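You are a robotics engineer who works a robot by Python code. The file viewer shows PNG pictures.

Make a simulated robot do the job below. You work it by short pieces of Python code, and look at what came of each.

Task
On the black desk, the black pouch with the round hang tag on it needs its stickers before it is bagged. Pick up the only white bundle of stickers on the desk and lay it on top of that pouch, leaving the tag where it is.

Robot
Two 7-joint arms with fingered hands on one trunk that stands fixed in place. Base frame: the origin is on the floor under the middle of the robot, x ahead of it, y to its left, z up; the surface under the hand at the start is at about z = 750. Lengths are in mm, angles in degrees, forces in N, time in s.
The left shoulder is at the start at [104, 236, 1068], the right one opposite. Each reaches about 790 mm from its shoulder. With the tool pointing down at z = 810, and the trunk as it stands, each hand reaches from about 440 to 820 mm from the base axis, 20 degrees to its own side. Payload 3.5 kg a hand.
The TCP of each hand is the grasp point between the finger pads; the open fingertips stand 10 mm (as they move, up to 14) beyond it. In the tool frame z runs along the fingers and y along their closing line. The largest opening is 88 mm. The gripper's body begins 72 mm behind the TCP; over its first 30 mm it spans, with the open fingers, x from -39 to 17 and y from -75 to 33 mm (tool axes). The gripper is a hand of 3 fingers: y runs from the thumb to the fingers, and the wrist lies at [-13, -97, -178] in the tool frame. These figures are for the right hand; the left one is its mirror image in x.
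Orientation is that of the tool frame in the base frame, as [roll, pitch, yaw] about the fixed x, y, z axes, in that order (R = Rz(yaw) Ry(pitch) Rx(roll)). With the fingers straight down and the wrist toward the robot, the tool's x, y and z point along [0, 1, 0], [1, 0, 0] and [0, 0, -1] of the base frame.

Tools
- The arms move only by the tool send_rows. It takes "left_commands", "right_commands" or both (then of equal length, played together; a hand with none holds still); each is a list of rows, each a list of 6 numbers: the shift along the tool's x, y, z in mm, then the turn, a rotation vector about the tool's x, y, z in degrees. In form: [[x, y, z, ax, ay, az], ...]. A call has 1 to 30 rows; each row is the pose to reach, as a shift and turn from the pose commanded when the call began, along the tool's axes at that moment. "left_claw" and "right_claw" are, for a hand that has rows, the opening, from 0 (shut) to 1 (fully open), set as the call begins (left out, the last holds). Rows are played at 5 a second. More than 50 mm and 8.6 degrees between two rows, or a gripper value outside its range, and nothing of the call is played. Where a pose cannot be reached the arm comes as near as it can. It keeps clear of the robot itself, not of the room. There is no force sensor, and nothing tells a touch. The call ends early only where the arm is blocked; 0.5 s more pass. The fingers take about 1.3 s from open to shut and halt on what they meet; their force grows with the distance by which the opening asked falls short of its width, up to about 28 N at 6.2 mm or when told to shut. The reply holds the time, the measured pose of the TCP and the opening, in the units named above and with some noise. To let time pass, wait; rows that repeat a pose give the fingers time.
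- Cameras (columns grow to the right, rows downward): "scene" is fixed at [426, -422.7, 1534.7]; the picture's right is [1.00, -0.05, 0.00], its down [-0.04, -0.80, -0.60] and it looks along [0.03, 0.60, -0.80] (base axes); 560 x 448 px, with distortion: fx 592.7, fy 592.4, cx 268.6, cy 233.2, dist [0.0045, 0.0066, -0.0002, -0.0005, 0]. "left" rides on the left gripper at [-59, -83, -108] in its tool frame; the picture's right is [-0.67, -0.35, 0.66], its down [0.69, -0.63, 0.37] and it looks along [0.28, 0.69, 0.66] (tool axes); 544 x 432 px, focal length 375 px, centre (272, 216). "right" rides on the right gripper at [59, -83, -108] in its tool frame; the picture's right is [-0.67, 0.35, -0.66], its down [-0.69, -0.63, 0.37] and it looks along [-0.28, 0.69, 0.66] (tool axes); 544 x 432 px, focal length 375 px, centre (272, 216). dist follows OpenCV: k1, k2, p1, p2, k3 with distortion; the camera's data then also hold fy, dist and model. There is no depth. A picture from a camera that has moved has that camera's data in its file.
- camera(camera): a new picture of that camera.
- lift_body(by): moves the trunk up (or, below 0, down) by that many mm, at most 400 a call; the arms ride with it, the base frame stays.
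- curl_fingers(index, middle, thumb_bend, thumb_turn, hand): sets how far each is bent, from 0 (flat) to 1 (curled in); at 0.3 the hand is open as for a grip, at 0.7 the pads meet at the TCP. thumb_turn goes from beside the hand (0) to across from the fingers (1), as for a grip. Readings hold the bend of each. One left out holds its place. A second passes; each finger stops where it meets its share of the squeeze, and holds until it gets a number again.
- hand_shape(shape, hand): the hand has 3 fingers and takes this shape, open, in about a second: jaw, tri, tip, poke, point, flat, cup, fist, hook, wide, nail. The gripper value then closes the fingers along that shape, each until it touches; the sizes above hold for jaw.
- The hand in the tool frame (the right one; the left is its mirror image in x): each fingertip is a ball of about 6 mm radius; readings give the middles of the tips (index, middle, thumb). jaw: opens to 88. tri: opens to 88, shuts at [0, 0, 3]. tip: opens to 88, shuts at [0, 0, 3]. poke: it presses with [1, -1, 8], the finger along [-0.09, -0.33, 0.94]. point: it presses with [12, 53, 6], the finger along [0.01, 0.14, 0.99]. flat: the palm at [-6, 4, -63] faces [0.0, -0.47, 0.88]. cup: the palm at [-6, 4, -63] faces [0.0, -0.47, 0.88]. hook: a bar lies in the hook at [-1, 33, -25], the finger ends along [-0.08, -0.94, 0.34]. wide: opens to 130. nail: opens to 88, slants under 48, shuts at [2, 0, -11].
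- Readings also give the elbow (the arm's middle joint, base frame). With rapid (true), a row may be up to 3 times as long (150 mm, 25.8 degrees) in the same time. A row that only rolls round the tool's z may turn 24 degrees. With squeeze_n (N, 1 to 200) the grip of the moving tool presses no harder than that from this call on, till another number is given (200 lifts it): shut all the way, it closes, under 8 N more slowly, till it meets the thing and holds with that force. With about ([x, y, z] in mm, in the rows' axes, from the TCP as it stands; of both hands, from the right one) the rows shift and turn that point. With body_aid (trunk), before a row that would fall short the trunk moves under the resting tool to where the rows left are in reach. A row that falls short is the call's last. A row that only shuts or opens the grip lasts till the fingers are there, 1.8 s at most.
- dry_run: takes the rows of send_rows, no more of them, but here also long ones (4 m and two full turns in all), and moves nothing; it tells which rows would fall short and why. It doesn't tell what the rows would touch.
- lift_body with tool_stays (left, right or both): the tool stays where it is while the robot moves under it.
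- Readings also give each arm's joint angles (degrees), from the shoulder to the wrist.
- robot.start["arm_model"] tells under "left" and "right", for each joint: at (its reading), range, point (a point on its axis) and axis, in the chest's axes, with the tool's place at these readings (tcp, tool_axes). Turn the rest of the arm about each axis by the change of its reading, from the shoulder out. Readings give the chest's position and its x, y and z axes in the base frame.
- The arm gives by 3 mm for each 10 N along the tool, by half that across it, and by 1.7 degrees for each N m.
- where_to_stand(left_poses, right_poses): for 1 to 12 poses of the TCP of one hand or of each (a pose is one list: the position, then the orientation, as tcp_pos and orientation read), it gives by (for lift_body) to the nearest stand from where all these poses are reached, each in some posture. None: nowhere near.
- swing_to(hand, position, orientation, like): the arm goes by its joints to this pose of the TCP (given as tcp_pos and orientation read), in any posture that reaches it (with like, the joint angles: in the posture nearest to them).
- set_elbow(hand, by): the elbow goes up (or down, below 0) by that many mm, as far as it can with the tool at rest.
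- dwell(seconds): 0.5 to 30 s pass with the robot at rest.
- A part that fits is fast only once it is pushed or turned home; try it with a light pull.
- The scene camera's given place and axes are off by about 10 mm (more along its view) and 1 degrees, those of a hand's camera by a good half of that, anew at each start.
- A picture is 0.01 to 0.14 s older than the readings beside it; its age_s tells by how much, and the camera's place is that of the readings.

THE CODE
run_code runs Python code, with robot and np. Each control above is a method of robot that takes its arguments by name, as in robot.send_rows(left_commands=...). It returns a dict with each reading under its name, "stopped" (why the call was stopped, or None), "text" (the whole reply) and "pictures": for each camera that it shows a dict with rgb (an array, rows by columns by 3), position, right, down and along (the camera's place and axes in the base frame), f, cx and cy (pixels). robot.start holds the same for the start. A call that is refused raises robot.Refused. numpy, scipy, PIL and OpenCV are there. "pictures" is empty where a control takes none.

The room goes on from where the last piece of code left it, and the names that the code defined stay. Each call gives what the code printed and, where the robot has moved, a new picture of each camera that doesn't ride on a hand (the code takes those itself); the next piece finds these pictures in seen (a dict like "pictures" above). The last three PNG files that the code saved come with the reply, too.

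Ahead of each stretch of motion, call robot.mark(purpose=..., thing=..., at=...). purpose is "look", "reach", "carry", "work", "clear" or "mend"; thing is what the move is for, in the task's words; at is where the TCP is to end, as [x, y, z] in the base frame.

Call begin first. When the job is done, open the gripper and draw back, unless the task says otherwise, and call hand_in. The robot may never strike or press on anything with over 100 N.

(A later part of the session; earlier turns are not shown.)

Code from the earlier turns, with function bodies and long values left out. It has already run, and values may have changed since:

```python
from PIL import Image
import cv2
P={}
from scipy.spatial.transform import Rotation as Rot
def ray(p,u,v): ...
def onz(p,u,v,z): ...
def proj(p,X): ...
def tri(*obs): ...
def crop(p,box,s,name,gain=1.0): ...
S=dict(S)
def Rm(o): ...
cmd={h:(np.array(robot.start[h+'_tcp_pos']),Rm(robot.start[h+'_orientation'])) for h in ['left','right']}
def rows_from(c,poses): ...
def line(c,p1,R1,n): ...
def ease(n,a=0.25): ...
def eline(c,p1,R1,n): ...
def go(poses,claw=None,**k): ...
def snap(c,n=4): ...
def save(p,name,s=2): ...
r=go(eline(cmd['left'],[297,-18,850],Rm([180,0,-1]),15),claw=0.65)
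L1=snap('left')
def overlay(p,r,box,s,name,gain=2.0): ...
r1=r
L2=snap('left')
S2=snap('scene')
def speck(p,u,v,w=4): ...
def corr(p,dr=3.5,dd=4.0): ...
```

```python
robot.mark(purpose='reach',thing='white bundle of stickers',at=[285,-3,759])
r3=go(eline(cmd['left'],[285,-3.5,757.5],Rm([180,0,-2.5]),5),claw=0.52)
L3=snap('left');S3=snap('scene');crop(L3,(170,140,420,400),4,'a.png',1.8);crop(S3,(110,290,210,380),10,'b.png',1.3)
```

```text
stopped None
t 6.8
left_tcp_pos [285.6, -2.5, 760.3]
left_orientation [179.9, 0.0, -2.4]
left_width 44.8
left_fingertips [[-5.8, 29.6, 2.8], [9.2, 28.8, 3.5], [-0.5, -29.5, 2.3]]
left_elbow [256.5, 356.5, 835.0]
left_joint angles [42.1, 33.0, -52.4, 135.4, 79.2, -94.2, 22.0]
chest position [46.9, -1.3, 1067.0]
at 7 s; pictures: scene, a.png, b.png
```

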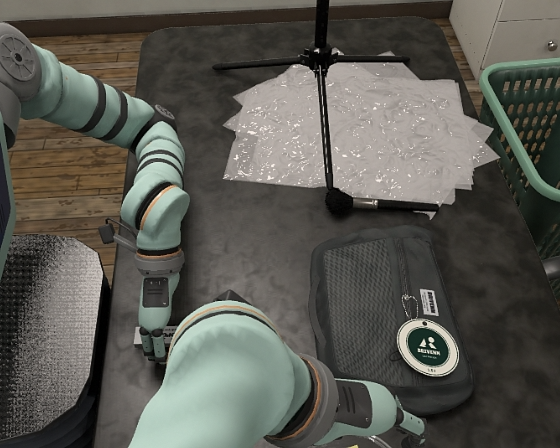

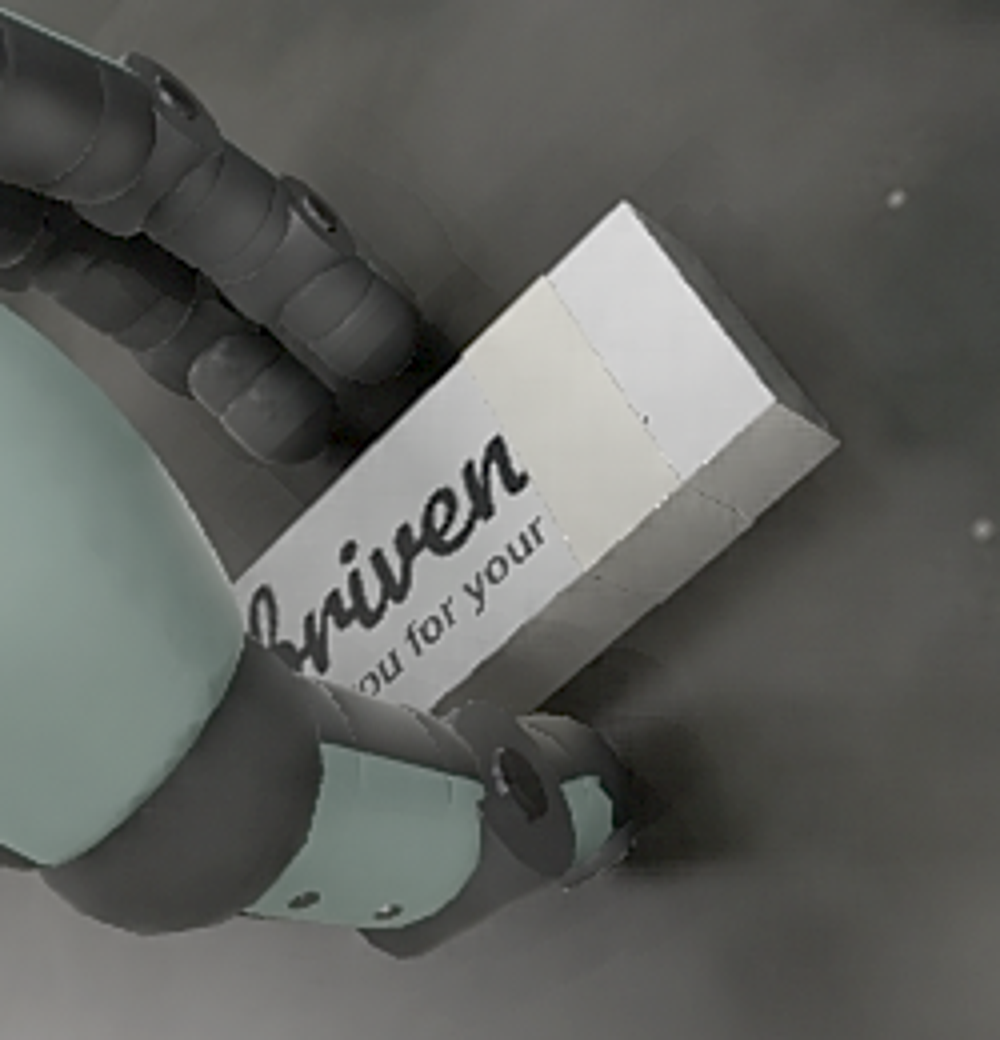

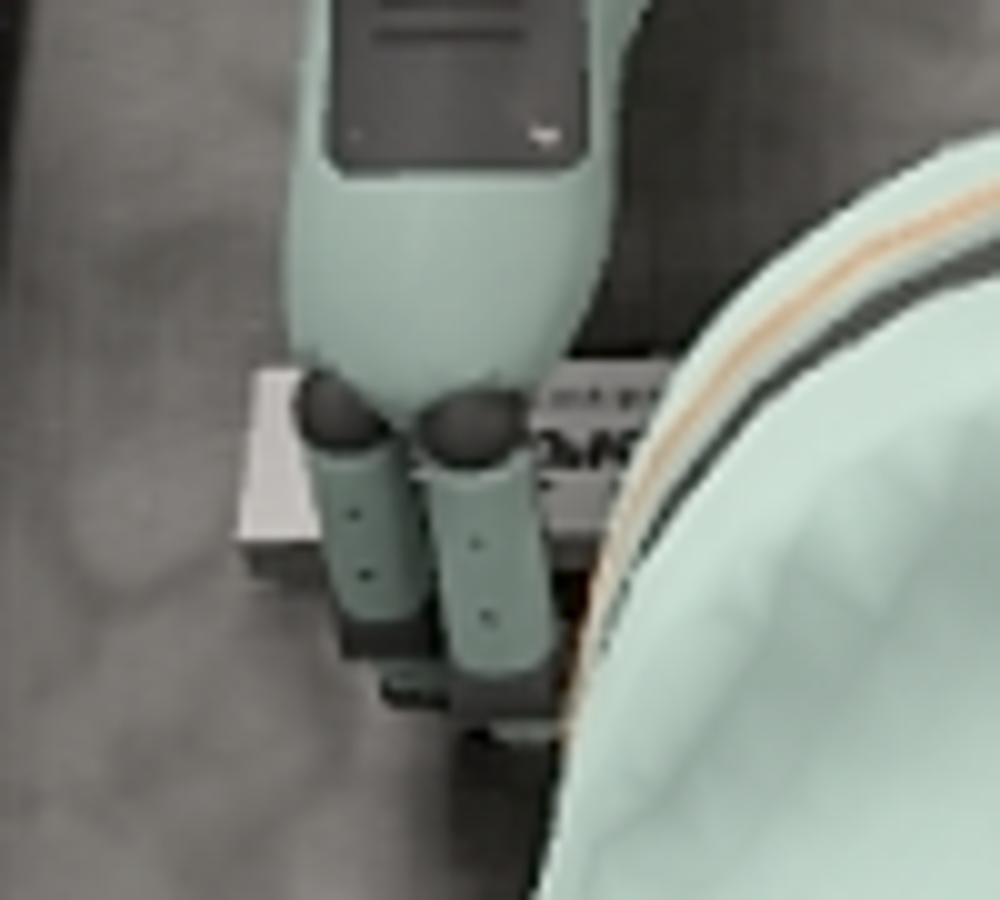

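```python
a=[speck(L1,514,270),speck(L2,421,216),speck(L3,394,189)]
b=[speck(L1,539,339),speck(L2,443,289),speck(L3,415,272)]
c=[(458.5,267),(361.7,215.8),(326,189.5)]
d=[(499.6,313),(398.3,260.7),(363.5,239.5)]
Ls=[L1,L2,L3]
for o in [a,b,c,d]:
    print(tri(*[(p,*uv) for p,uv in zip(Ls,o)]), tri(*[(corr(p),*uv) for p,uv in zip(Ls,o)]))
overlay(L3,r3,(170,140,420,400),4,'a.png')
```

```text
(array([229. ,  -3.6, 752. ]), [0.2, 0.7, 0.6]) (array([229.5,   0.1, 748.4]), [0.2, 0.7, 0.5])
(array([243.5,  25.3, 751.7]), [0.2, 0.7, 0.5]) (array([244. ,  29. , 748.2]), [0.2, 0.7, 0.5])
(array([246. , -17.1, 763.8]), [0.2, 0.8, 0.6]) (array([246.5, -13.3, 760.1]), [0.2, 0.8, 0.6])
(array([247.3,  10.9, 763.8]), [0.2, 0.6, 0.5]) (array([247.8,  14.7, 760.2]), [0.2, 0.6, 0.4])
[392.1 370.5] 54.19406627492512
[310.7 466.3] 52.86217800340565
[585.7 873.6] 71.32237693593771
at 7 s; pictures: a.png
```

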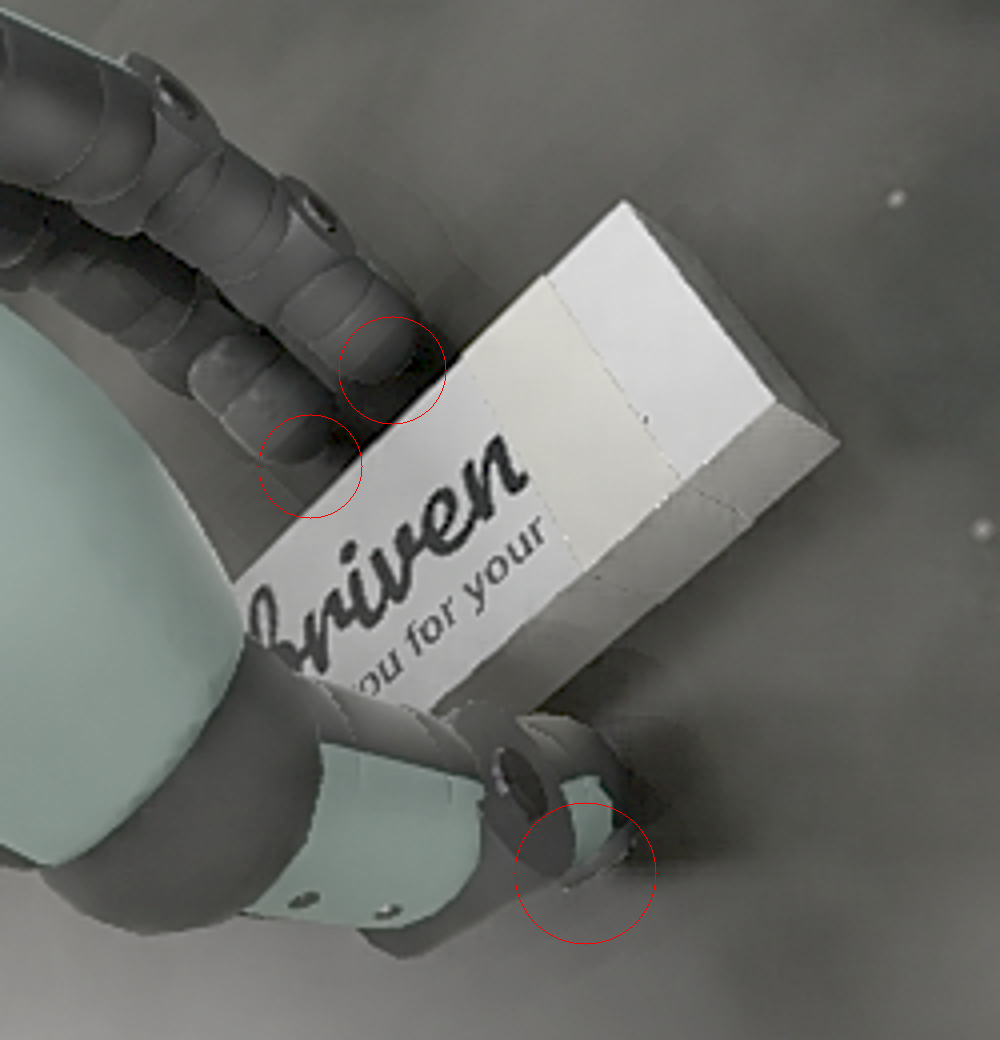

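```python
robot.mark(purpose='reach',thing='white bundle of stickers',at=[285,-2,760])
r4=go([(np.array([285,-3,757.3]),Rm([180,0,-2.5]))],claw=0.0,squeeze_n=12)
L4=snap('left');S4=snap('scene');crop(L4,(170,140,420,400),4,'a.png',1.8);crop(S4,(110,290,210,380),10,'b.png',1.3)
print(r4['text'])
```

```text
stopped None
t 7.5
left_tcp_pos [285.4, -2.1, 760.5]
left_orientation [-180.0, 0.0, -2.4]
left_width 34.3
left_fingertips [[-5.1, 22.3, 2.6], [9.0, 21.7, 2.8], [0.3, -24.7, 2.2]]
left_elbow [260.2, 356.8, 836.1]
left_joint angles [42.1, 33.1, -52.4, 135.4, 79.3, -94.2, 22.1]
chest position [46.8, -1.2, 1067.0]
t: 7.5
left_tcp_pos: [285.4, -2.1, 760.5]
left_orientation: [-180.0, 0.0, -2.4]
left_width: 34.3
left_shape: jaw
left_bend: [0.56, 0.56, 0.53, 1.0]
left_fingertips: [[-5.1, 22.3, 2.6], [9.0, 21.7, 2.8], [0.3, -24.7, 2.2]]
left_joint angles: [42.1, 33.1, -52.4, 135.4, 79.3, -94.2, 22.1]
left_elbow: [260.2, 356.8, 836.1]
right_tcp_pos: [503.7, -244.3, 1003.3]
right_orientation: [-179.9, -0.2, 90.0]
right_width: 87.5
right_shape: jaw
right_bend: [0.3, 0.3, 0.3, 0.97]
right_fingertips: [[5.0, 49.4, 2.2], [-9.3, 49.8, 2.9], [-0.2, -50.2, 0.4]]
right_joint angles: [89.7, 87.8, -52.8, 125.8, -132.4, 95.7, -146.1]
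right_elbow: [247.2, -490.4, 1136.5]
left joints allow a turn about the tool's z of: [270.0, -100.0]
trunk travel left (down, up): [-150.0, 305.0]
chest position: [46.8, -1.2, 1067.0]
chest axes: [[0.9695, 0.0002, -0.245], [0.0, 1.0, 0.0006], [0.245, -0.0006, 0.9695]]
at 7 s; pictures: scene, a.png, b.png
```

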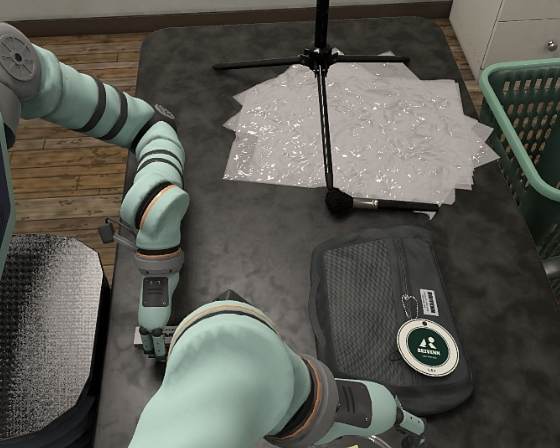

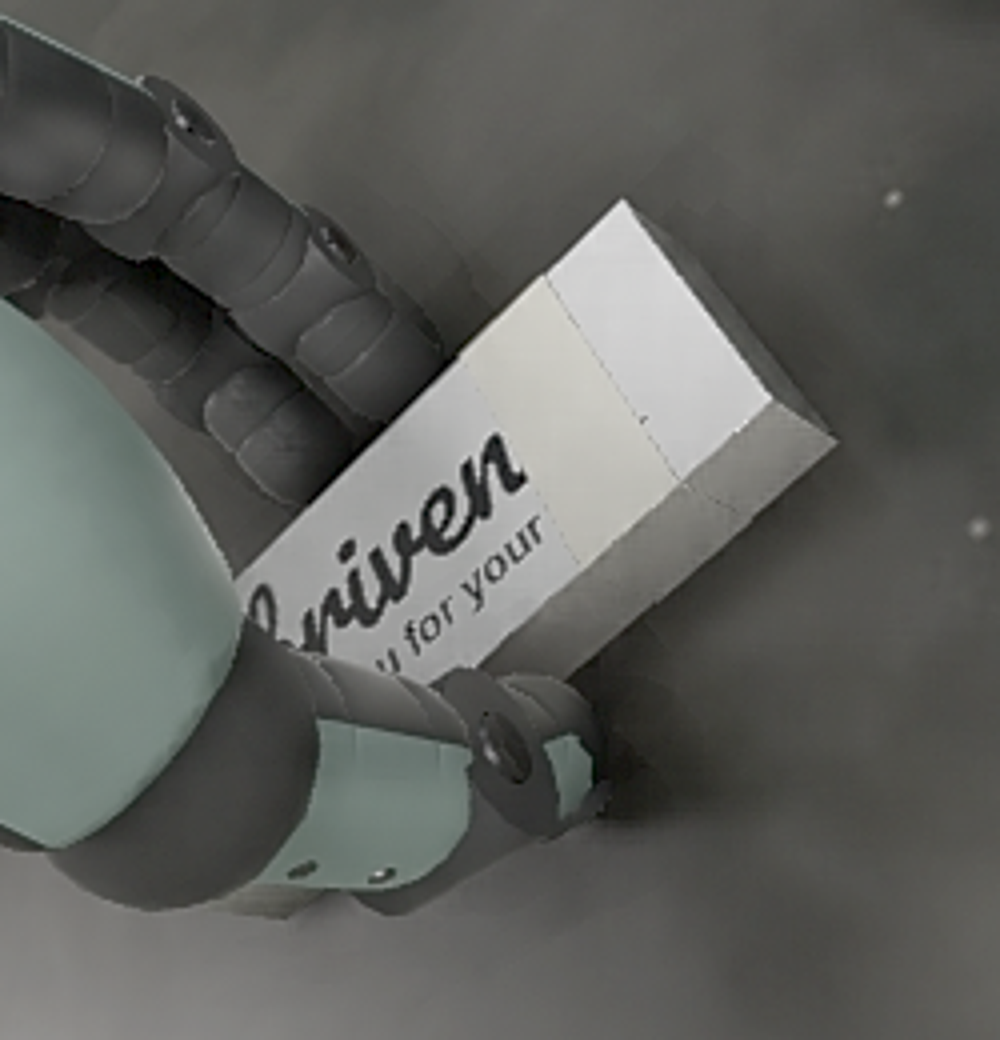

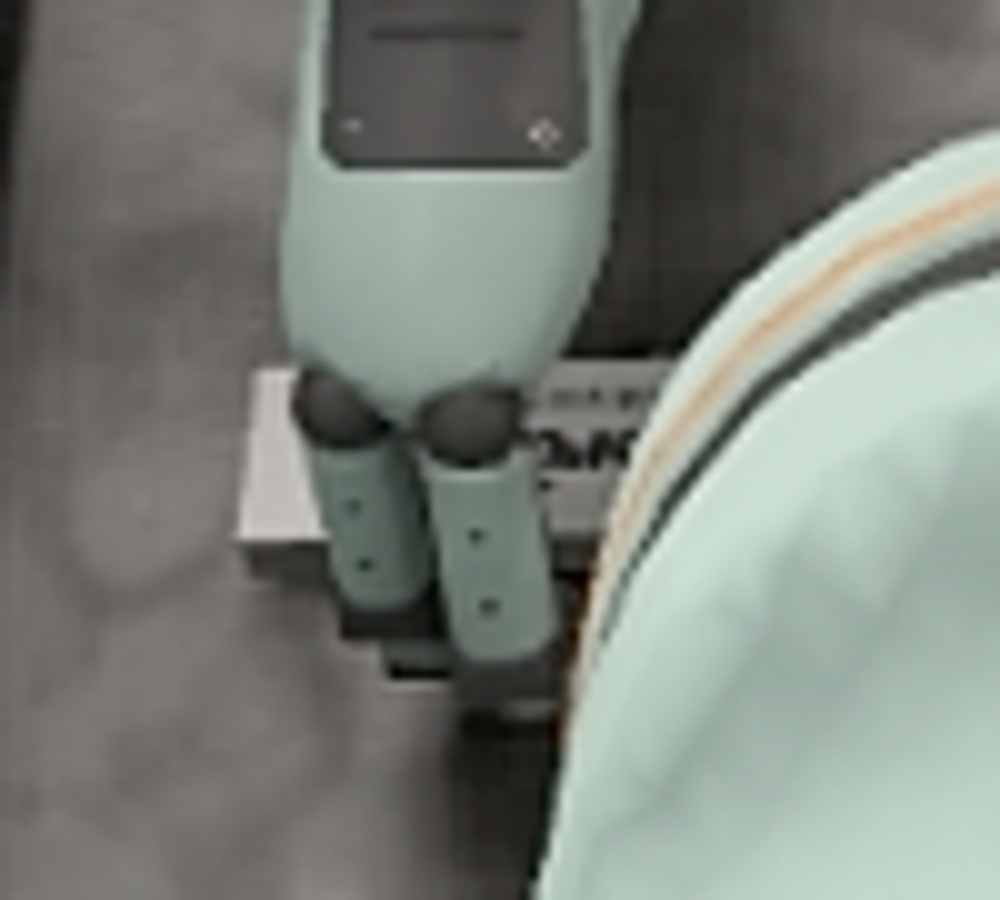

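```python
r5=robot.camera(camera='left')
for k in ['t','left_tcp_pos','left_width','left_bend','left_fingertips']: print(k,r5.get(k))
L5=snap('left');overlay(L5,r5 if 'left_fingertips' in r5 else r4,(220,190,380,380),6,'a.png',2.2)
```

```text
t None
left_tcp_pos None
left_width None
left_bend None
left_fingertips None
[315.2 329.1] 83.80091273186989
[191.1 463.5] 81.90173128785844
[532.2 944.5] 104.09824226183443
at 7 s; pictures: a.png
```

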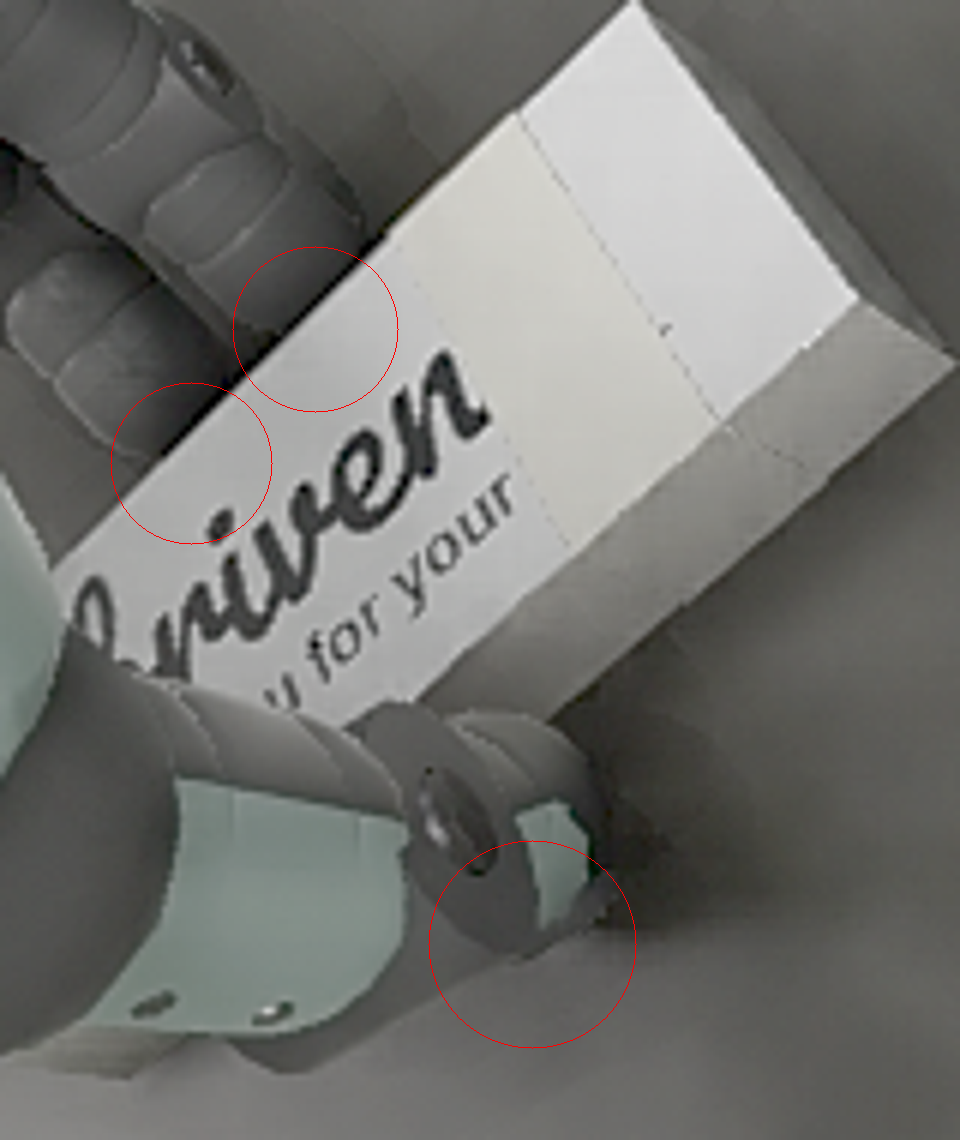

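```python
robot.mark(purpose='reach',thing='white bundle of stickers',at=[285,-2,762])
r5=go([(np.array([285,-3,759.5]),Rm([180,0,-2.5]))],claw=0.0,squeeze_n=12)
L5=snap('left');overlay(L5,r5,(170,140,420,400),4,'a.png',2.0)
```

```text
stopped None
t 8.2
left_tcp_pos [285.8, -3.3, 761.1]
left_orientation [179.9, 0.0, -2.4]
left_width 23.3
left_fingertips [[-4.6, 15.5, 3.7], [9.5, 15.8, 3.9], [0.2, -22.7, 3.0]]
left_elbow [258.2, 357.5, 834.7]
left_joint angles [42.4, 33.1, -52.4, 135.6, 79.5, -94.4, 22.5]
chest position [47.0, -1.3, 1067.0]
[430.7 470.1] 56.87549534773564
[343.5 553.8] 55.34178706758184
[543.7 808.2] 67.86104471342514
at 8 s; pictures: scene, a.png
```

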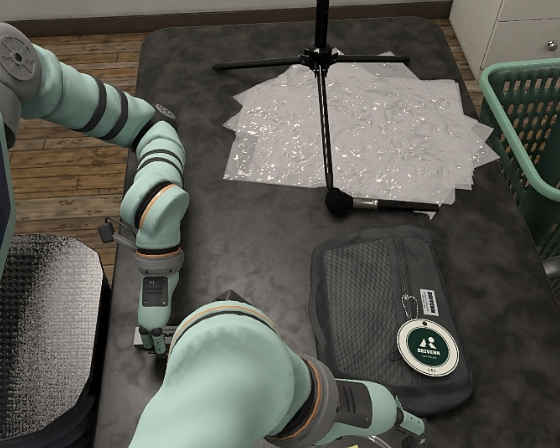

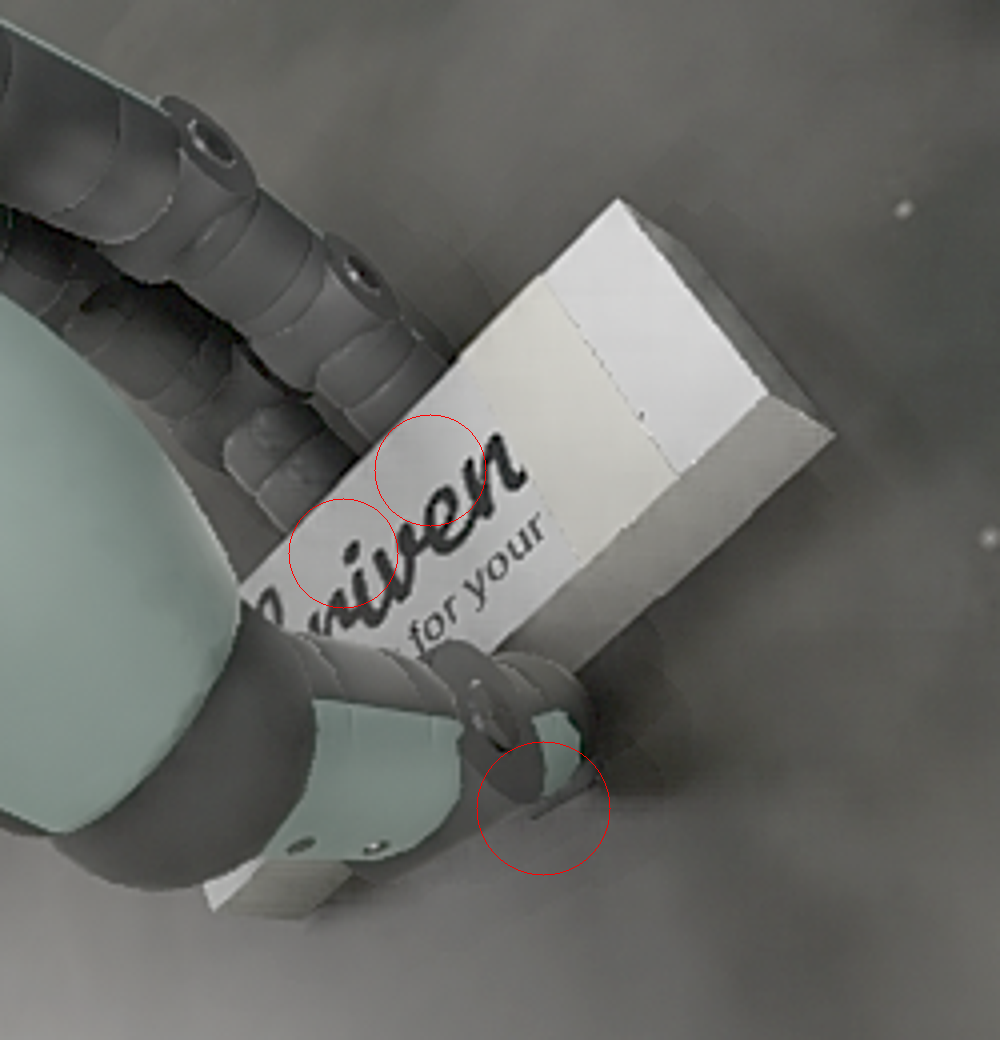

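```python
from scipy.optimize import least_squares
def adj(p,x):
    q=dict(p);R=Rot.from_rotvec(x[3:],degrees=True)
    q['position']=p['position']+x[:3]
    for k in ['right','down','along']: q[k]=R.apply(p[k])
    return q
K=[((246.2,-16,762.5),(133.4,343.4)),((247.5,12,762.5),(135.2,326.4))]
def res(x):
    q=adj(S,x); e=[]
    for X,uv in K: e+=list((proj(q,X)-uv)/1.0)
    return np.r_[e,x[:3]/7,x[3:]/0.7]
x=least_squares(res,np.zeros(6)).x;print(x);Sc=adj(S,x)
print('tag',tri((Sc,428,347),(P['right'],44,87)), tri((Sc,424.5,323.5),(P['right'],14,53.5)))
print('brush',tri((Sc,377,204),(P['left'],402,222)),tri((Sc,437,207),(P['left'],364,165)))
print('label',tri((Sc,434,288.8),(P['left'],511,51)),tri((Sc,420,289),(P['left'],524,60.5)))
print('zip end',tri((Sc,397,238),(P['left'],451,145)))
for n,uv in [('mesh fl',(324,251)),('mesh fr',(386,239)),('mesh nr',(403,385)),('mesh nl',(339,371)),('top fr',(430,243)),('top nr',(469,381)),('tag',(428,347)),('tag l',(397,341)),('chain',(402,297))]:
    print(n,onz(Sc,*uv,795))
for z in [780,790,800]: print(z,onz(L2,10,431,z))
```

```text
[-1.6  3.4  2.4  0.6  0.3 -0.1]
tag (array([658.1, -63.1, 795.8]), [1.3, 1.3]) (array([660.3, -28.8, 798.8]), [1.5, 1.5])
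brush (array([641.8, 222.1, 768.5]), [3.2, 3.2]) (array([741. , 209.6, 767.9]), [2.3, 2.3])
label (array([690.8,  33.5, 793.2]), [2.2, 2.2]) (array([671.7,  35.9, 791.5]), [3.2, 3.2])
zip end (array([657. , 134. , 789.2]), [4.2, 4.2])
mesh fl [534.4 108.4 795. ]
mesh fr [633.7 125.7 795. ]
mesh nr [ 614.1 -113.8  795. ]
mesh nl [532.6 -89.4 795. ]
top fr [700.5 114.  795. ]
top nr [ 702.1 -113.1  795. ]
tag [658.8 -61.3 795. ]
tag l [618.1 -49.9 795. ]
chain [638.5  19.8 795. ]
780 [555.9 -96.  780. ]
790 [528.4 -80.6 790. ]
800 [500.9 -65.3 800. ]
at 8 s; pictures: none, as the robot has not moved
```

```python
def bez(Ps,n,a=0.25):
    Ps=np.array(Ps,float);t=np.linspace(0,1,1001)[:,None]
    B=(1-t)**3*Ps[0]+3*(1-t)**2*t*Ps[1]+3*(1-t)*t**2*Ps[2]+t**3*Ps[3]
    s=np.r_[0,np.cumsum(np.linalg.norm(np.diff(B,axis=0),axis=1))];s/=s[-1]
    e=ease(n,a); return np.array([np.interp(e,s,B[:,i]) for i in range(3)]).T,e
pts,e=bez([cmd['left'][0],[285,-3,890],[470,30,890],[592,40,850]],18)
poses=[(p,Rm([180,0,-2.5+90.5*np.clip((s-0.06)/0.94,0,1)])) for p,s in zip(pts,e)]
d=robot.dry_run(left_commands=rows_from(cmd['left'],poses));print(d['text'])
if 'every row is in reach' in d['text']:
    robot.mark(purpose='carry',thing='white bundle of stickers',at=[592,40,850])
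    r6=go(poses)
    L6=snap('left');S6=snap('scene');crop(L6,(0,0,544,432),2,'a.png',1.5);crop(S6,(270,190,490,430),4,'b.png',1.5)
```

```text
every row is in reach
left fingertips at the last pose, as now bent (base frame): [[608.0, 34.0, 849.0], [608.0, 48.0, 848.0], [570.0, 40.0, 849.0]]
stopped None
t 12.2
left_tcp_pos [592.2, 38.5, 851.8]
left_orientation [179.9, -0.1, 88.1]
left_width 22.0
left_fingertips [[-4.6, 15.5, 3.7], [8.6, 15.9, 2.5], [1.2, -19.5, 1.9]]
left_elbow [371.7, 302.7, 942.9]
left_joint angles [72.2, 29.7, -44.8, 98.0, 69.0, -115.1, 98.1]
chest position [47.4, -1.5, 1067.1]
at 12 s; pictures: scene, a.png, b.png
```

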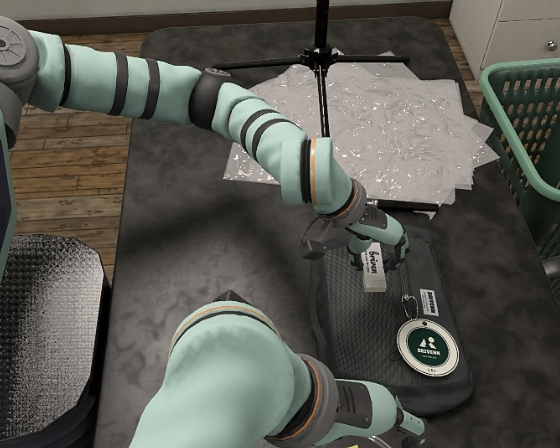

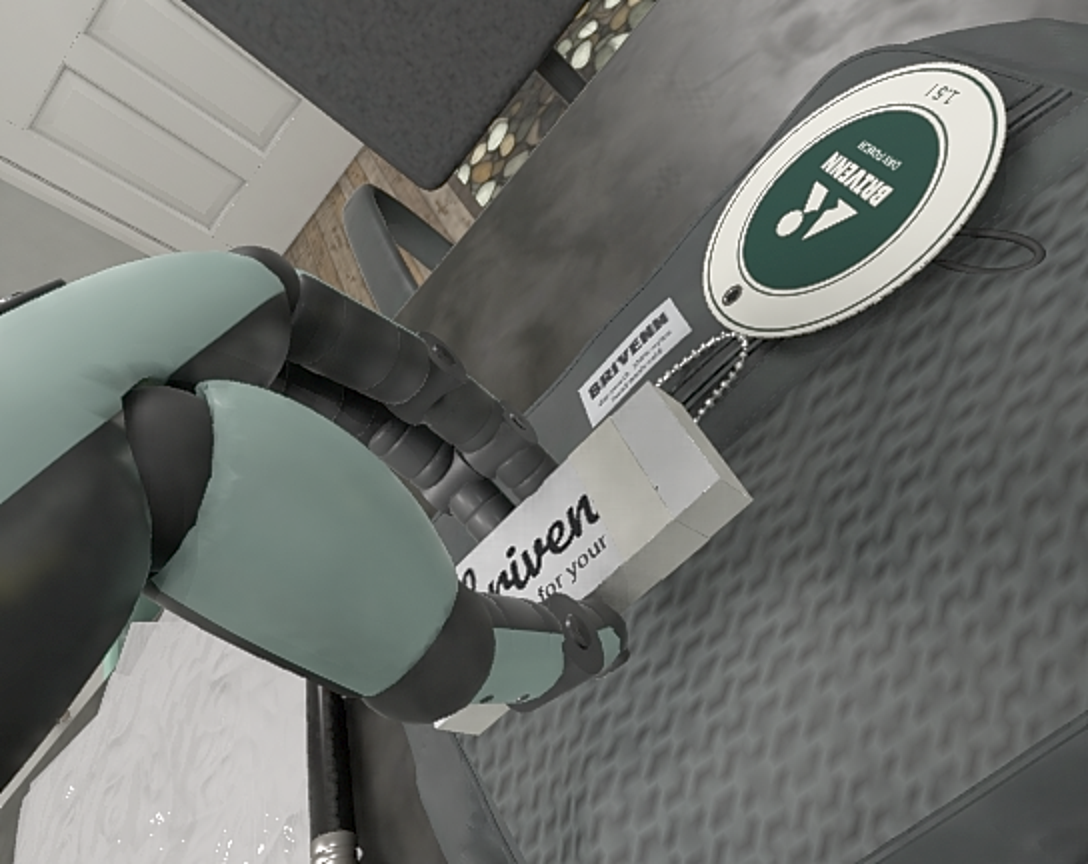

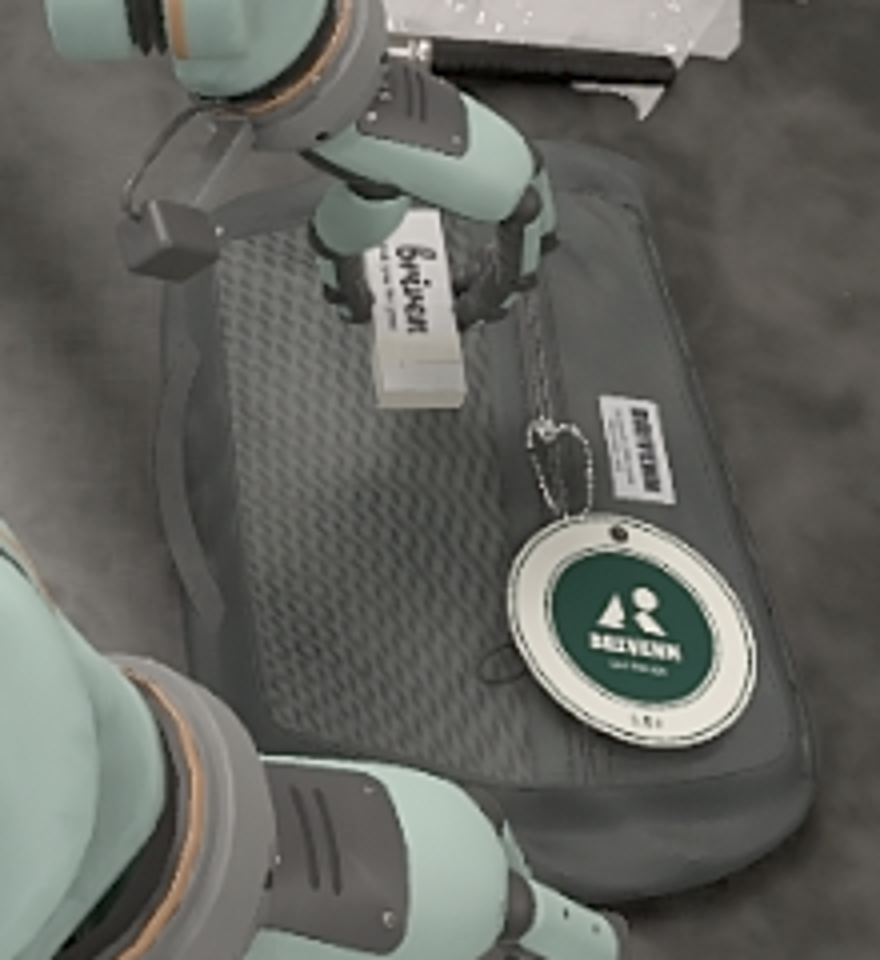

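```python
crop(L6,(200,170,390,380),5,'a.png',1.6)
print('hole',tri((Sc,424.5,323),(L6,365.5,147)),tri((P['right'],14,53),(L6,365.5,147)))
print('label',tri((Sc,434,288.8),(L6,289,194.5)),tri((Sc,420,289),(L6,296,213)),tri((Sc,438.5,315),(L6,335,148.5)),tri((Sc,424,314.5),(L6,345.5,165)))
print('label L0',tri((P['left'],511,51),(L6,289,194.5)),tri((P['left'],524,60.5),(L6,296,213)))
print('loop',tri((Sc,389.8,356.5),(L6,522,128)))
```

```text
hole (array([661.6, -25.2, 798.6]), [1.1, 1.1]) (array([668. , -25.2, 790.8]), [1.6, 1.6])
label (array([687.8,  30.5, 794.8]), [0.5, 0.5]) (array([667.3,  31.6, 797.3]), [1.1, 1.1]) (array([685. , -12.1, 794.4]), [0.2, 0.2]) (array([664.6, -10.4, 797. ]), [1.4, 1.4])
label L0 (array([696.2,  31.9, 788.1]), [1.2, 1.2]) (array([677. ,  35.2, 788.9]), [0.3, 0.3])
loop (array([603.9, -73.1, 797. ]), [0.4, 0.4])
at 12 s; pictures: a.png
```

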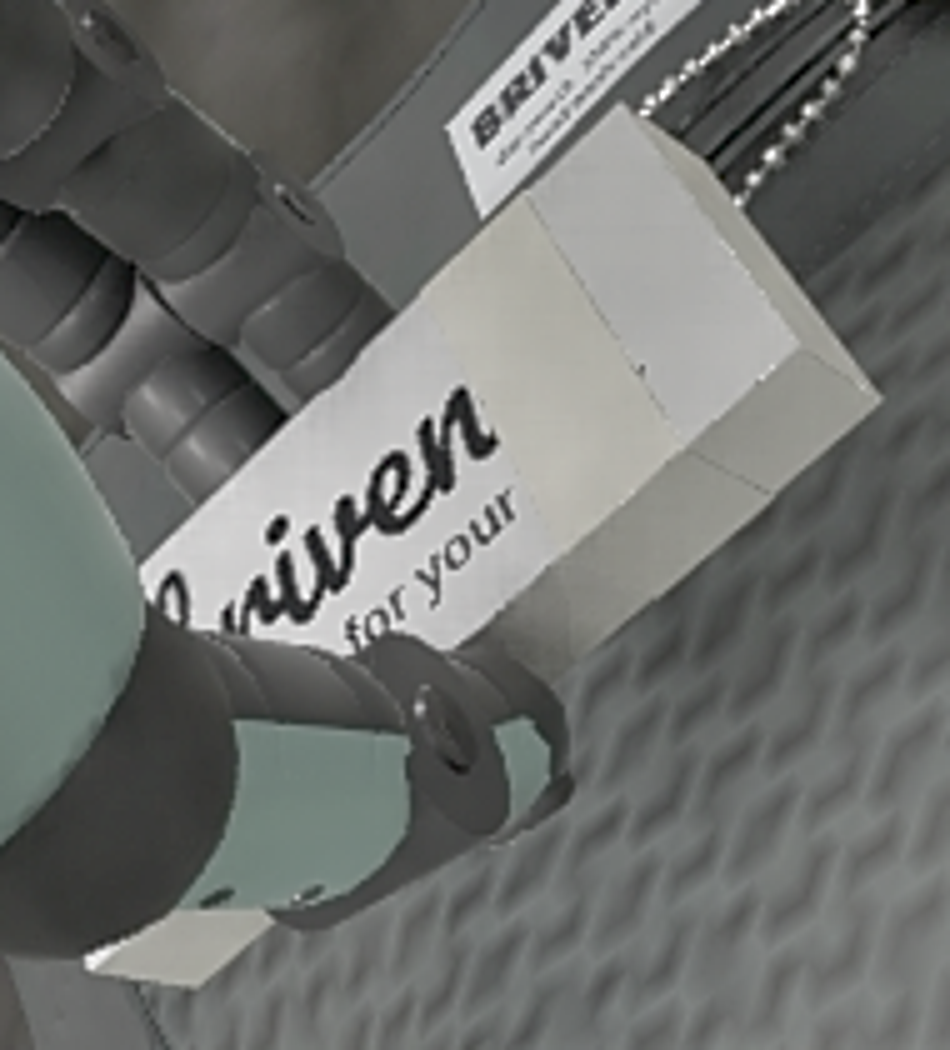

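```python
robot.mark(purpose='carry',thing='white bundle of stickers',at=[592,39,821])
r7=go(eline(cmd['left'],[592,40,819],Rm([180,0,88]),3))
L7=snap('left');S7=snap('scene');crop(L7,(0,0,544,432),2,'a.png',1.5)
# plane sweep on mesh patches
def sample(p,X):
    d=X-p['position'];z=d@p['along']
    u=(p['cx']+p['f']*(d@p['right'])/z).astype(np.float32);v=(p['cy']+p['f']*(d@p['down'])/z).astype(np.float32)
    return cv2.remap(p['rgb'].astype(np.float32).mean(2),u,v,cv2.INTER_LINEAR),u,v
def sweep(A,B,cx,cy,h=10):
    gx,gy=np.meshgrid(np.arange(-h,h,0.5)+cx,np.arange(-h,h,0.5)+cy);best=[]
    for z in np.arange(778,808,0.5):
        X=np.dstack([gx,gy,np.full_like(gx,z)])
        a,u,v=sample(A,X);b,u2,v2=sample(B,X)
        a=a-cv2.GaussianBlur(a,(0,0),6);b=b-cv2.GaussianBlur(b,(0,0),6)
        best.append((np.corrcoef(a.ravel(),b.ravel())[0,1],z))
    return [round(float(t),2) for t in max(best)]
for cx in [550,570,590,610]:
    print(cx,[(cy,sweep(L6,L7,cx,cy)) for cy in [-50,-25,0,25,50]])
```

```text
stopped None
t 13.4
left_tcp_pos [591.8, 37.8, 820.7]
left_orientation [179.7, -0.1, 87.9]
left_width 22.0
left_fingertips [[-4.6, 15.5, 3.7], [8.6, 15.9, 2.5], [0.2, -19.8, 3.2]]
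left_elbow [364.0, 302.8, 927.7]
left_joint angles [69.2, 29.2, -46.6, 96.9, 63.6, -110.0, 95.8]
chest position [47.3, -1.4, 1067.1]
numpy/lib/_function_base_impl.py:3065: RuntimeWarning: invalid value encountered in divide
  c /= stddev[:, None]
numpy/lib/_function_base_impl.py:3066: RuntimeWarning: invalid value encountered in divide
  c /= stddev[None, :]
550 [(-50, [nan, 778.0]), (-25, [-0.03, 781.5]), (0, [0.97, 778.0]), (25, [0.98, 778.0]), (50, [0.99, 779.0])]
570 [(-50, [-0.02, 786.0]), (-25, [0.97, 784.5]), (0, [0.98, 781.0]), (25, [0.96, 780.5]), (50, [0.97, 784.0])]
590 [(-50, [0.65, 784.5]), (-25, [0.97, 787.5]), (0, [0.89, 781.5]), (25, [0.9, 781.5]), (50, [0.32, 784.5])]
610 [(-50, [0.97, 786.5]), (-25, [0.97, 786.5]), (0, [0.17, 783.0]), (25, [0.08, 803.0]), (50, [0.18, 788.5])]
at 13 s; pictures: scene, a.png
```

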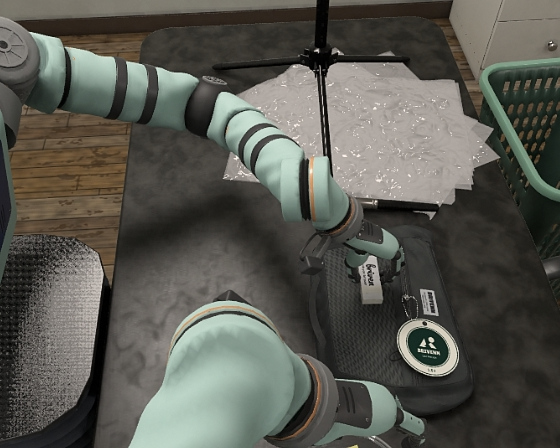

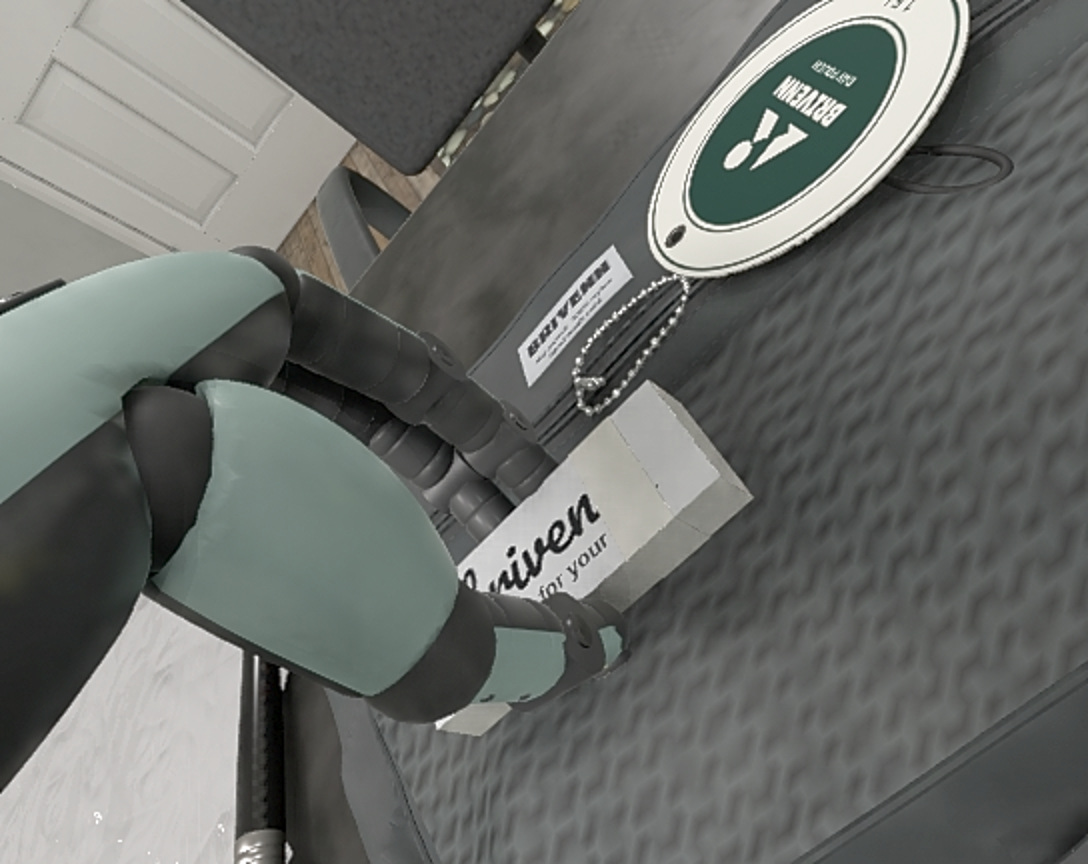

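```python
print('hole',tri((L6,365.5,147),(L7,337.5,117.5)),'label',tri((L6,289,194.5),(L7,258,175.5)),tri((L6,345.5,165),(L7,316.5,139)))
def gray(p): 
    g=np.clip(255*(p['rgb'].astype(float).mean(2)/255)**(1/1.5),0,255).astype(np.uint8); return g
def matches(A,B):
    s=cv2.SIFT_create(contrastThreshold=0.004)
    up=lambda g:cv2.resize(g,None,fx=2,fy=2,interpolation=cv2.INTER_CUBIC)
    k1,d1=s.detectAndCompute(up(gray(A)),None);k2,d2=s.detectAndCompute(up(gray(B)),None)
    M=[(np.array(k1[m.queryIdx].pt)/2-.25,np.array(k2[m.trainIdx].pt)/2-.25) for m,n in cv2.BFMatcher().knnMatch(d1,d2,k=2) if m.distance<0.7*n.distance]
    return M
M=matches(L6,L7)
M=[(a,b) for a,b in M if np.linalg.norm(a-b)>1.5 and tri((L6,*a),(L7,*b))[1][0]<12]
print(len(M))
far=[(a,b) for a,b in M if a[0]+a[1]<230]
for a,b in far[:12]: print(a,b,tri((L6,*a),(L7,*b)))
def epi(x):
    B=adj(L7,x);t=B['position']-L6['position'];e=[]
    for a,b in M:
        d1=ray(L6,*a)[1];d2=ray(B,*b)[1];n=np.cross(t,d1);n/=np.linalg.norm(n);e.append(375*n@d2/0.3)
    return np.r_[e,x[:3]/0.5,x[3:]/0.15]
xs=least_squares(epi,np.zeros(6),loss='soft_l1').x;print(np.round(xs,2).tolist())
L7c=adj(L7,xs)
for cx in [570,590,610]:
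    print(cx,[(cy,sweep(L6,L7c,cx,cy)) for cy in [-25,0,25,50]])
print('hole',tri((L6,365.5,147),(L7c,337.5,117.5)),'label',tri((L6,289,194.5),(L7c,258,175.5)),tri((L6,345.5,165),(L7c,316.5,139)))
```

```text
hole (array([673.2, -25.2, 787.7]), [0.2, 0.2]) label (array([703.2,  34.7, 780. ]), [0.4, 0.4]) (array([678.6,  -8.8, 784. ]), [0.1, 0.1])
1137
[15.2 63.1] [ 9.8 60. ] (array([3985.8, 1198.1,  789.2]), [1.1, 1.1])
[15.2 63.1] [117.   88.2] (array([368. , -60.7, 966. ]), [5.8, 5.8])
[16.  58.2] [12.  52.2] (array([2545.5,  665.4,  860.5]), [10.0, 10.0])
[16.3 54.8] [10.1 53.5] (array([3620.3, 1021.4,  822.2]), [6.3, 6.3])
[16.7 89.4] [ 66.8 116.3] (array([ 227.6, -130.3,  982.3]), [0.3, 0.3])
[24.9 73.3] [20.9 71.3] (array([5386.2, 1735.9,  603.1]), [0.5, 0.5])
[25.3 60.7] [19.7 57.9] (array([3876. , 1105.2,  750.7]), [0.3, 0.3])
[25.9 94.3] [15.9 89.3] (array([2175. ,  655.6,  803. ]), [0.1, 0.1])
[26.8 99.3] [ 31.8 102.2] (array([-2025.1, -1064.7,  1217.9]), [0.5, 0.5])
[29.7 96.3] [32.8 98.3] (array([-3246.5, -1532.4,  1348.1]), [0.4, 0.4])
[30.1 94.4] [31.5 95.7] (array([-5854.2, -2555.7,  1608.9]), [0.3, 0.3])
[32.  33.4] [26.4 30.1] (array([3886.7,  901. ,  796.7]), [0.0, 0.0])
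[3.07, 0.44, 0.06, -0.05, 1.02, 0.0]
570 [(-25, [0.99, 786.5]), (0, [0.99, 782.0]), (25, [0.97, 780.0]), (50, [0.98, 782.5])]
590 [(-25, [0.98, 785.5]), (0, [0.96, 780.5]), (25, [0.92, 779.5]), (50, [0.43, 778.0])]
610 [(-25, [0.97, 780.5]), (0, [0.24, 778.0]), (25, [0.03, 802.5]), (50, [0.16, 786.5])]
hole (array([688.2, -25.7, 772. ]), [0.1, 0.1]) label (array([725.7,  40.9, 759.1]), [0.6, 0.6]) (array([695.1,  -7.8, 767. ]), [0.1, 0.1])
at 13 s; pictures: none, as the robot has not moved
```

```python
crop(S6,(350,235,400,300),14,'a.png',1.0)
crop(S7,(350,245,400,310),14,'b.png',1.0)
a=Image.fromarray(P['left']['rgb']).crop((494,20,544,70)).resize((500,500),Image.BICUBIC)
b=Image.fromarray(P['right']['rgb']).crop((0,15,50,65)).resize((500,500),Image.BICUBIC)
c=Image.fromarray(S['rgb']).crop((400,280,450,330)).resize((500,500),Image.BICUBIC)
W=Image.new('RGB',(1500,500));W.paste(a,(0,0));W.paste(b,(500,0));W.paste(c,(1000,0));W.save('c.png')
```

```text
at 13 s; pictures: a.png, b.png, c.png
```

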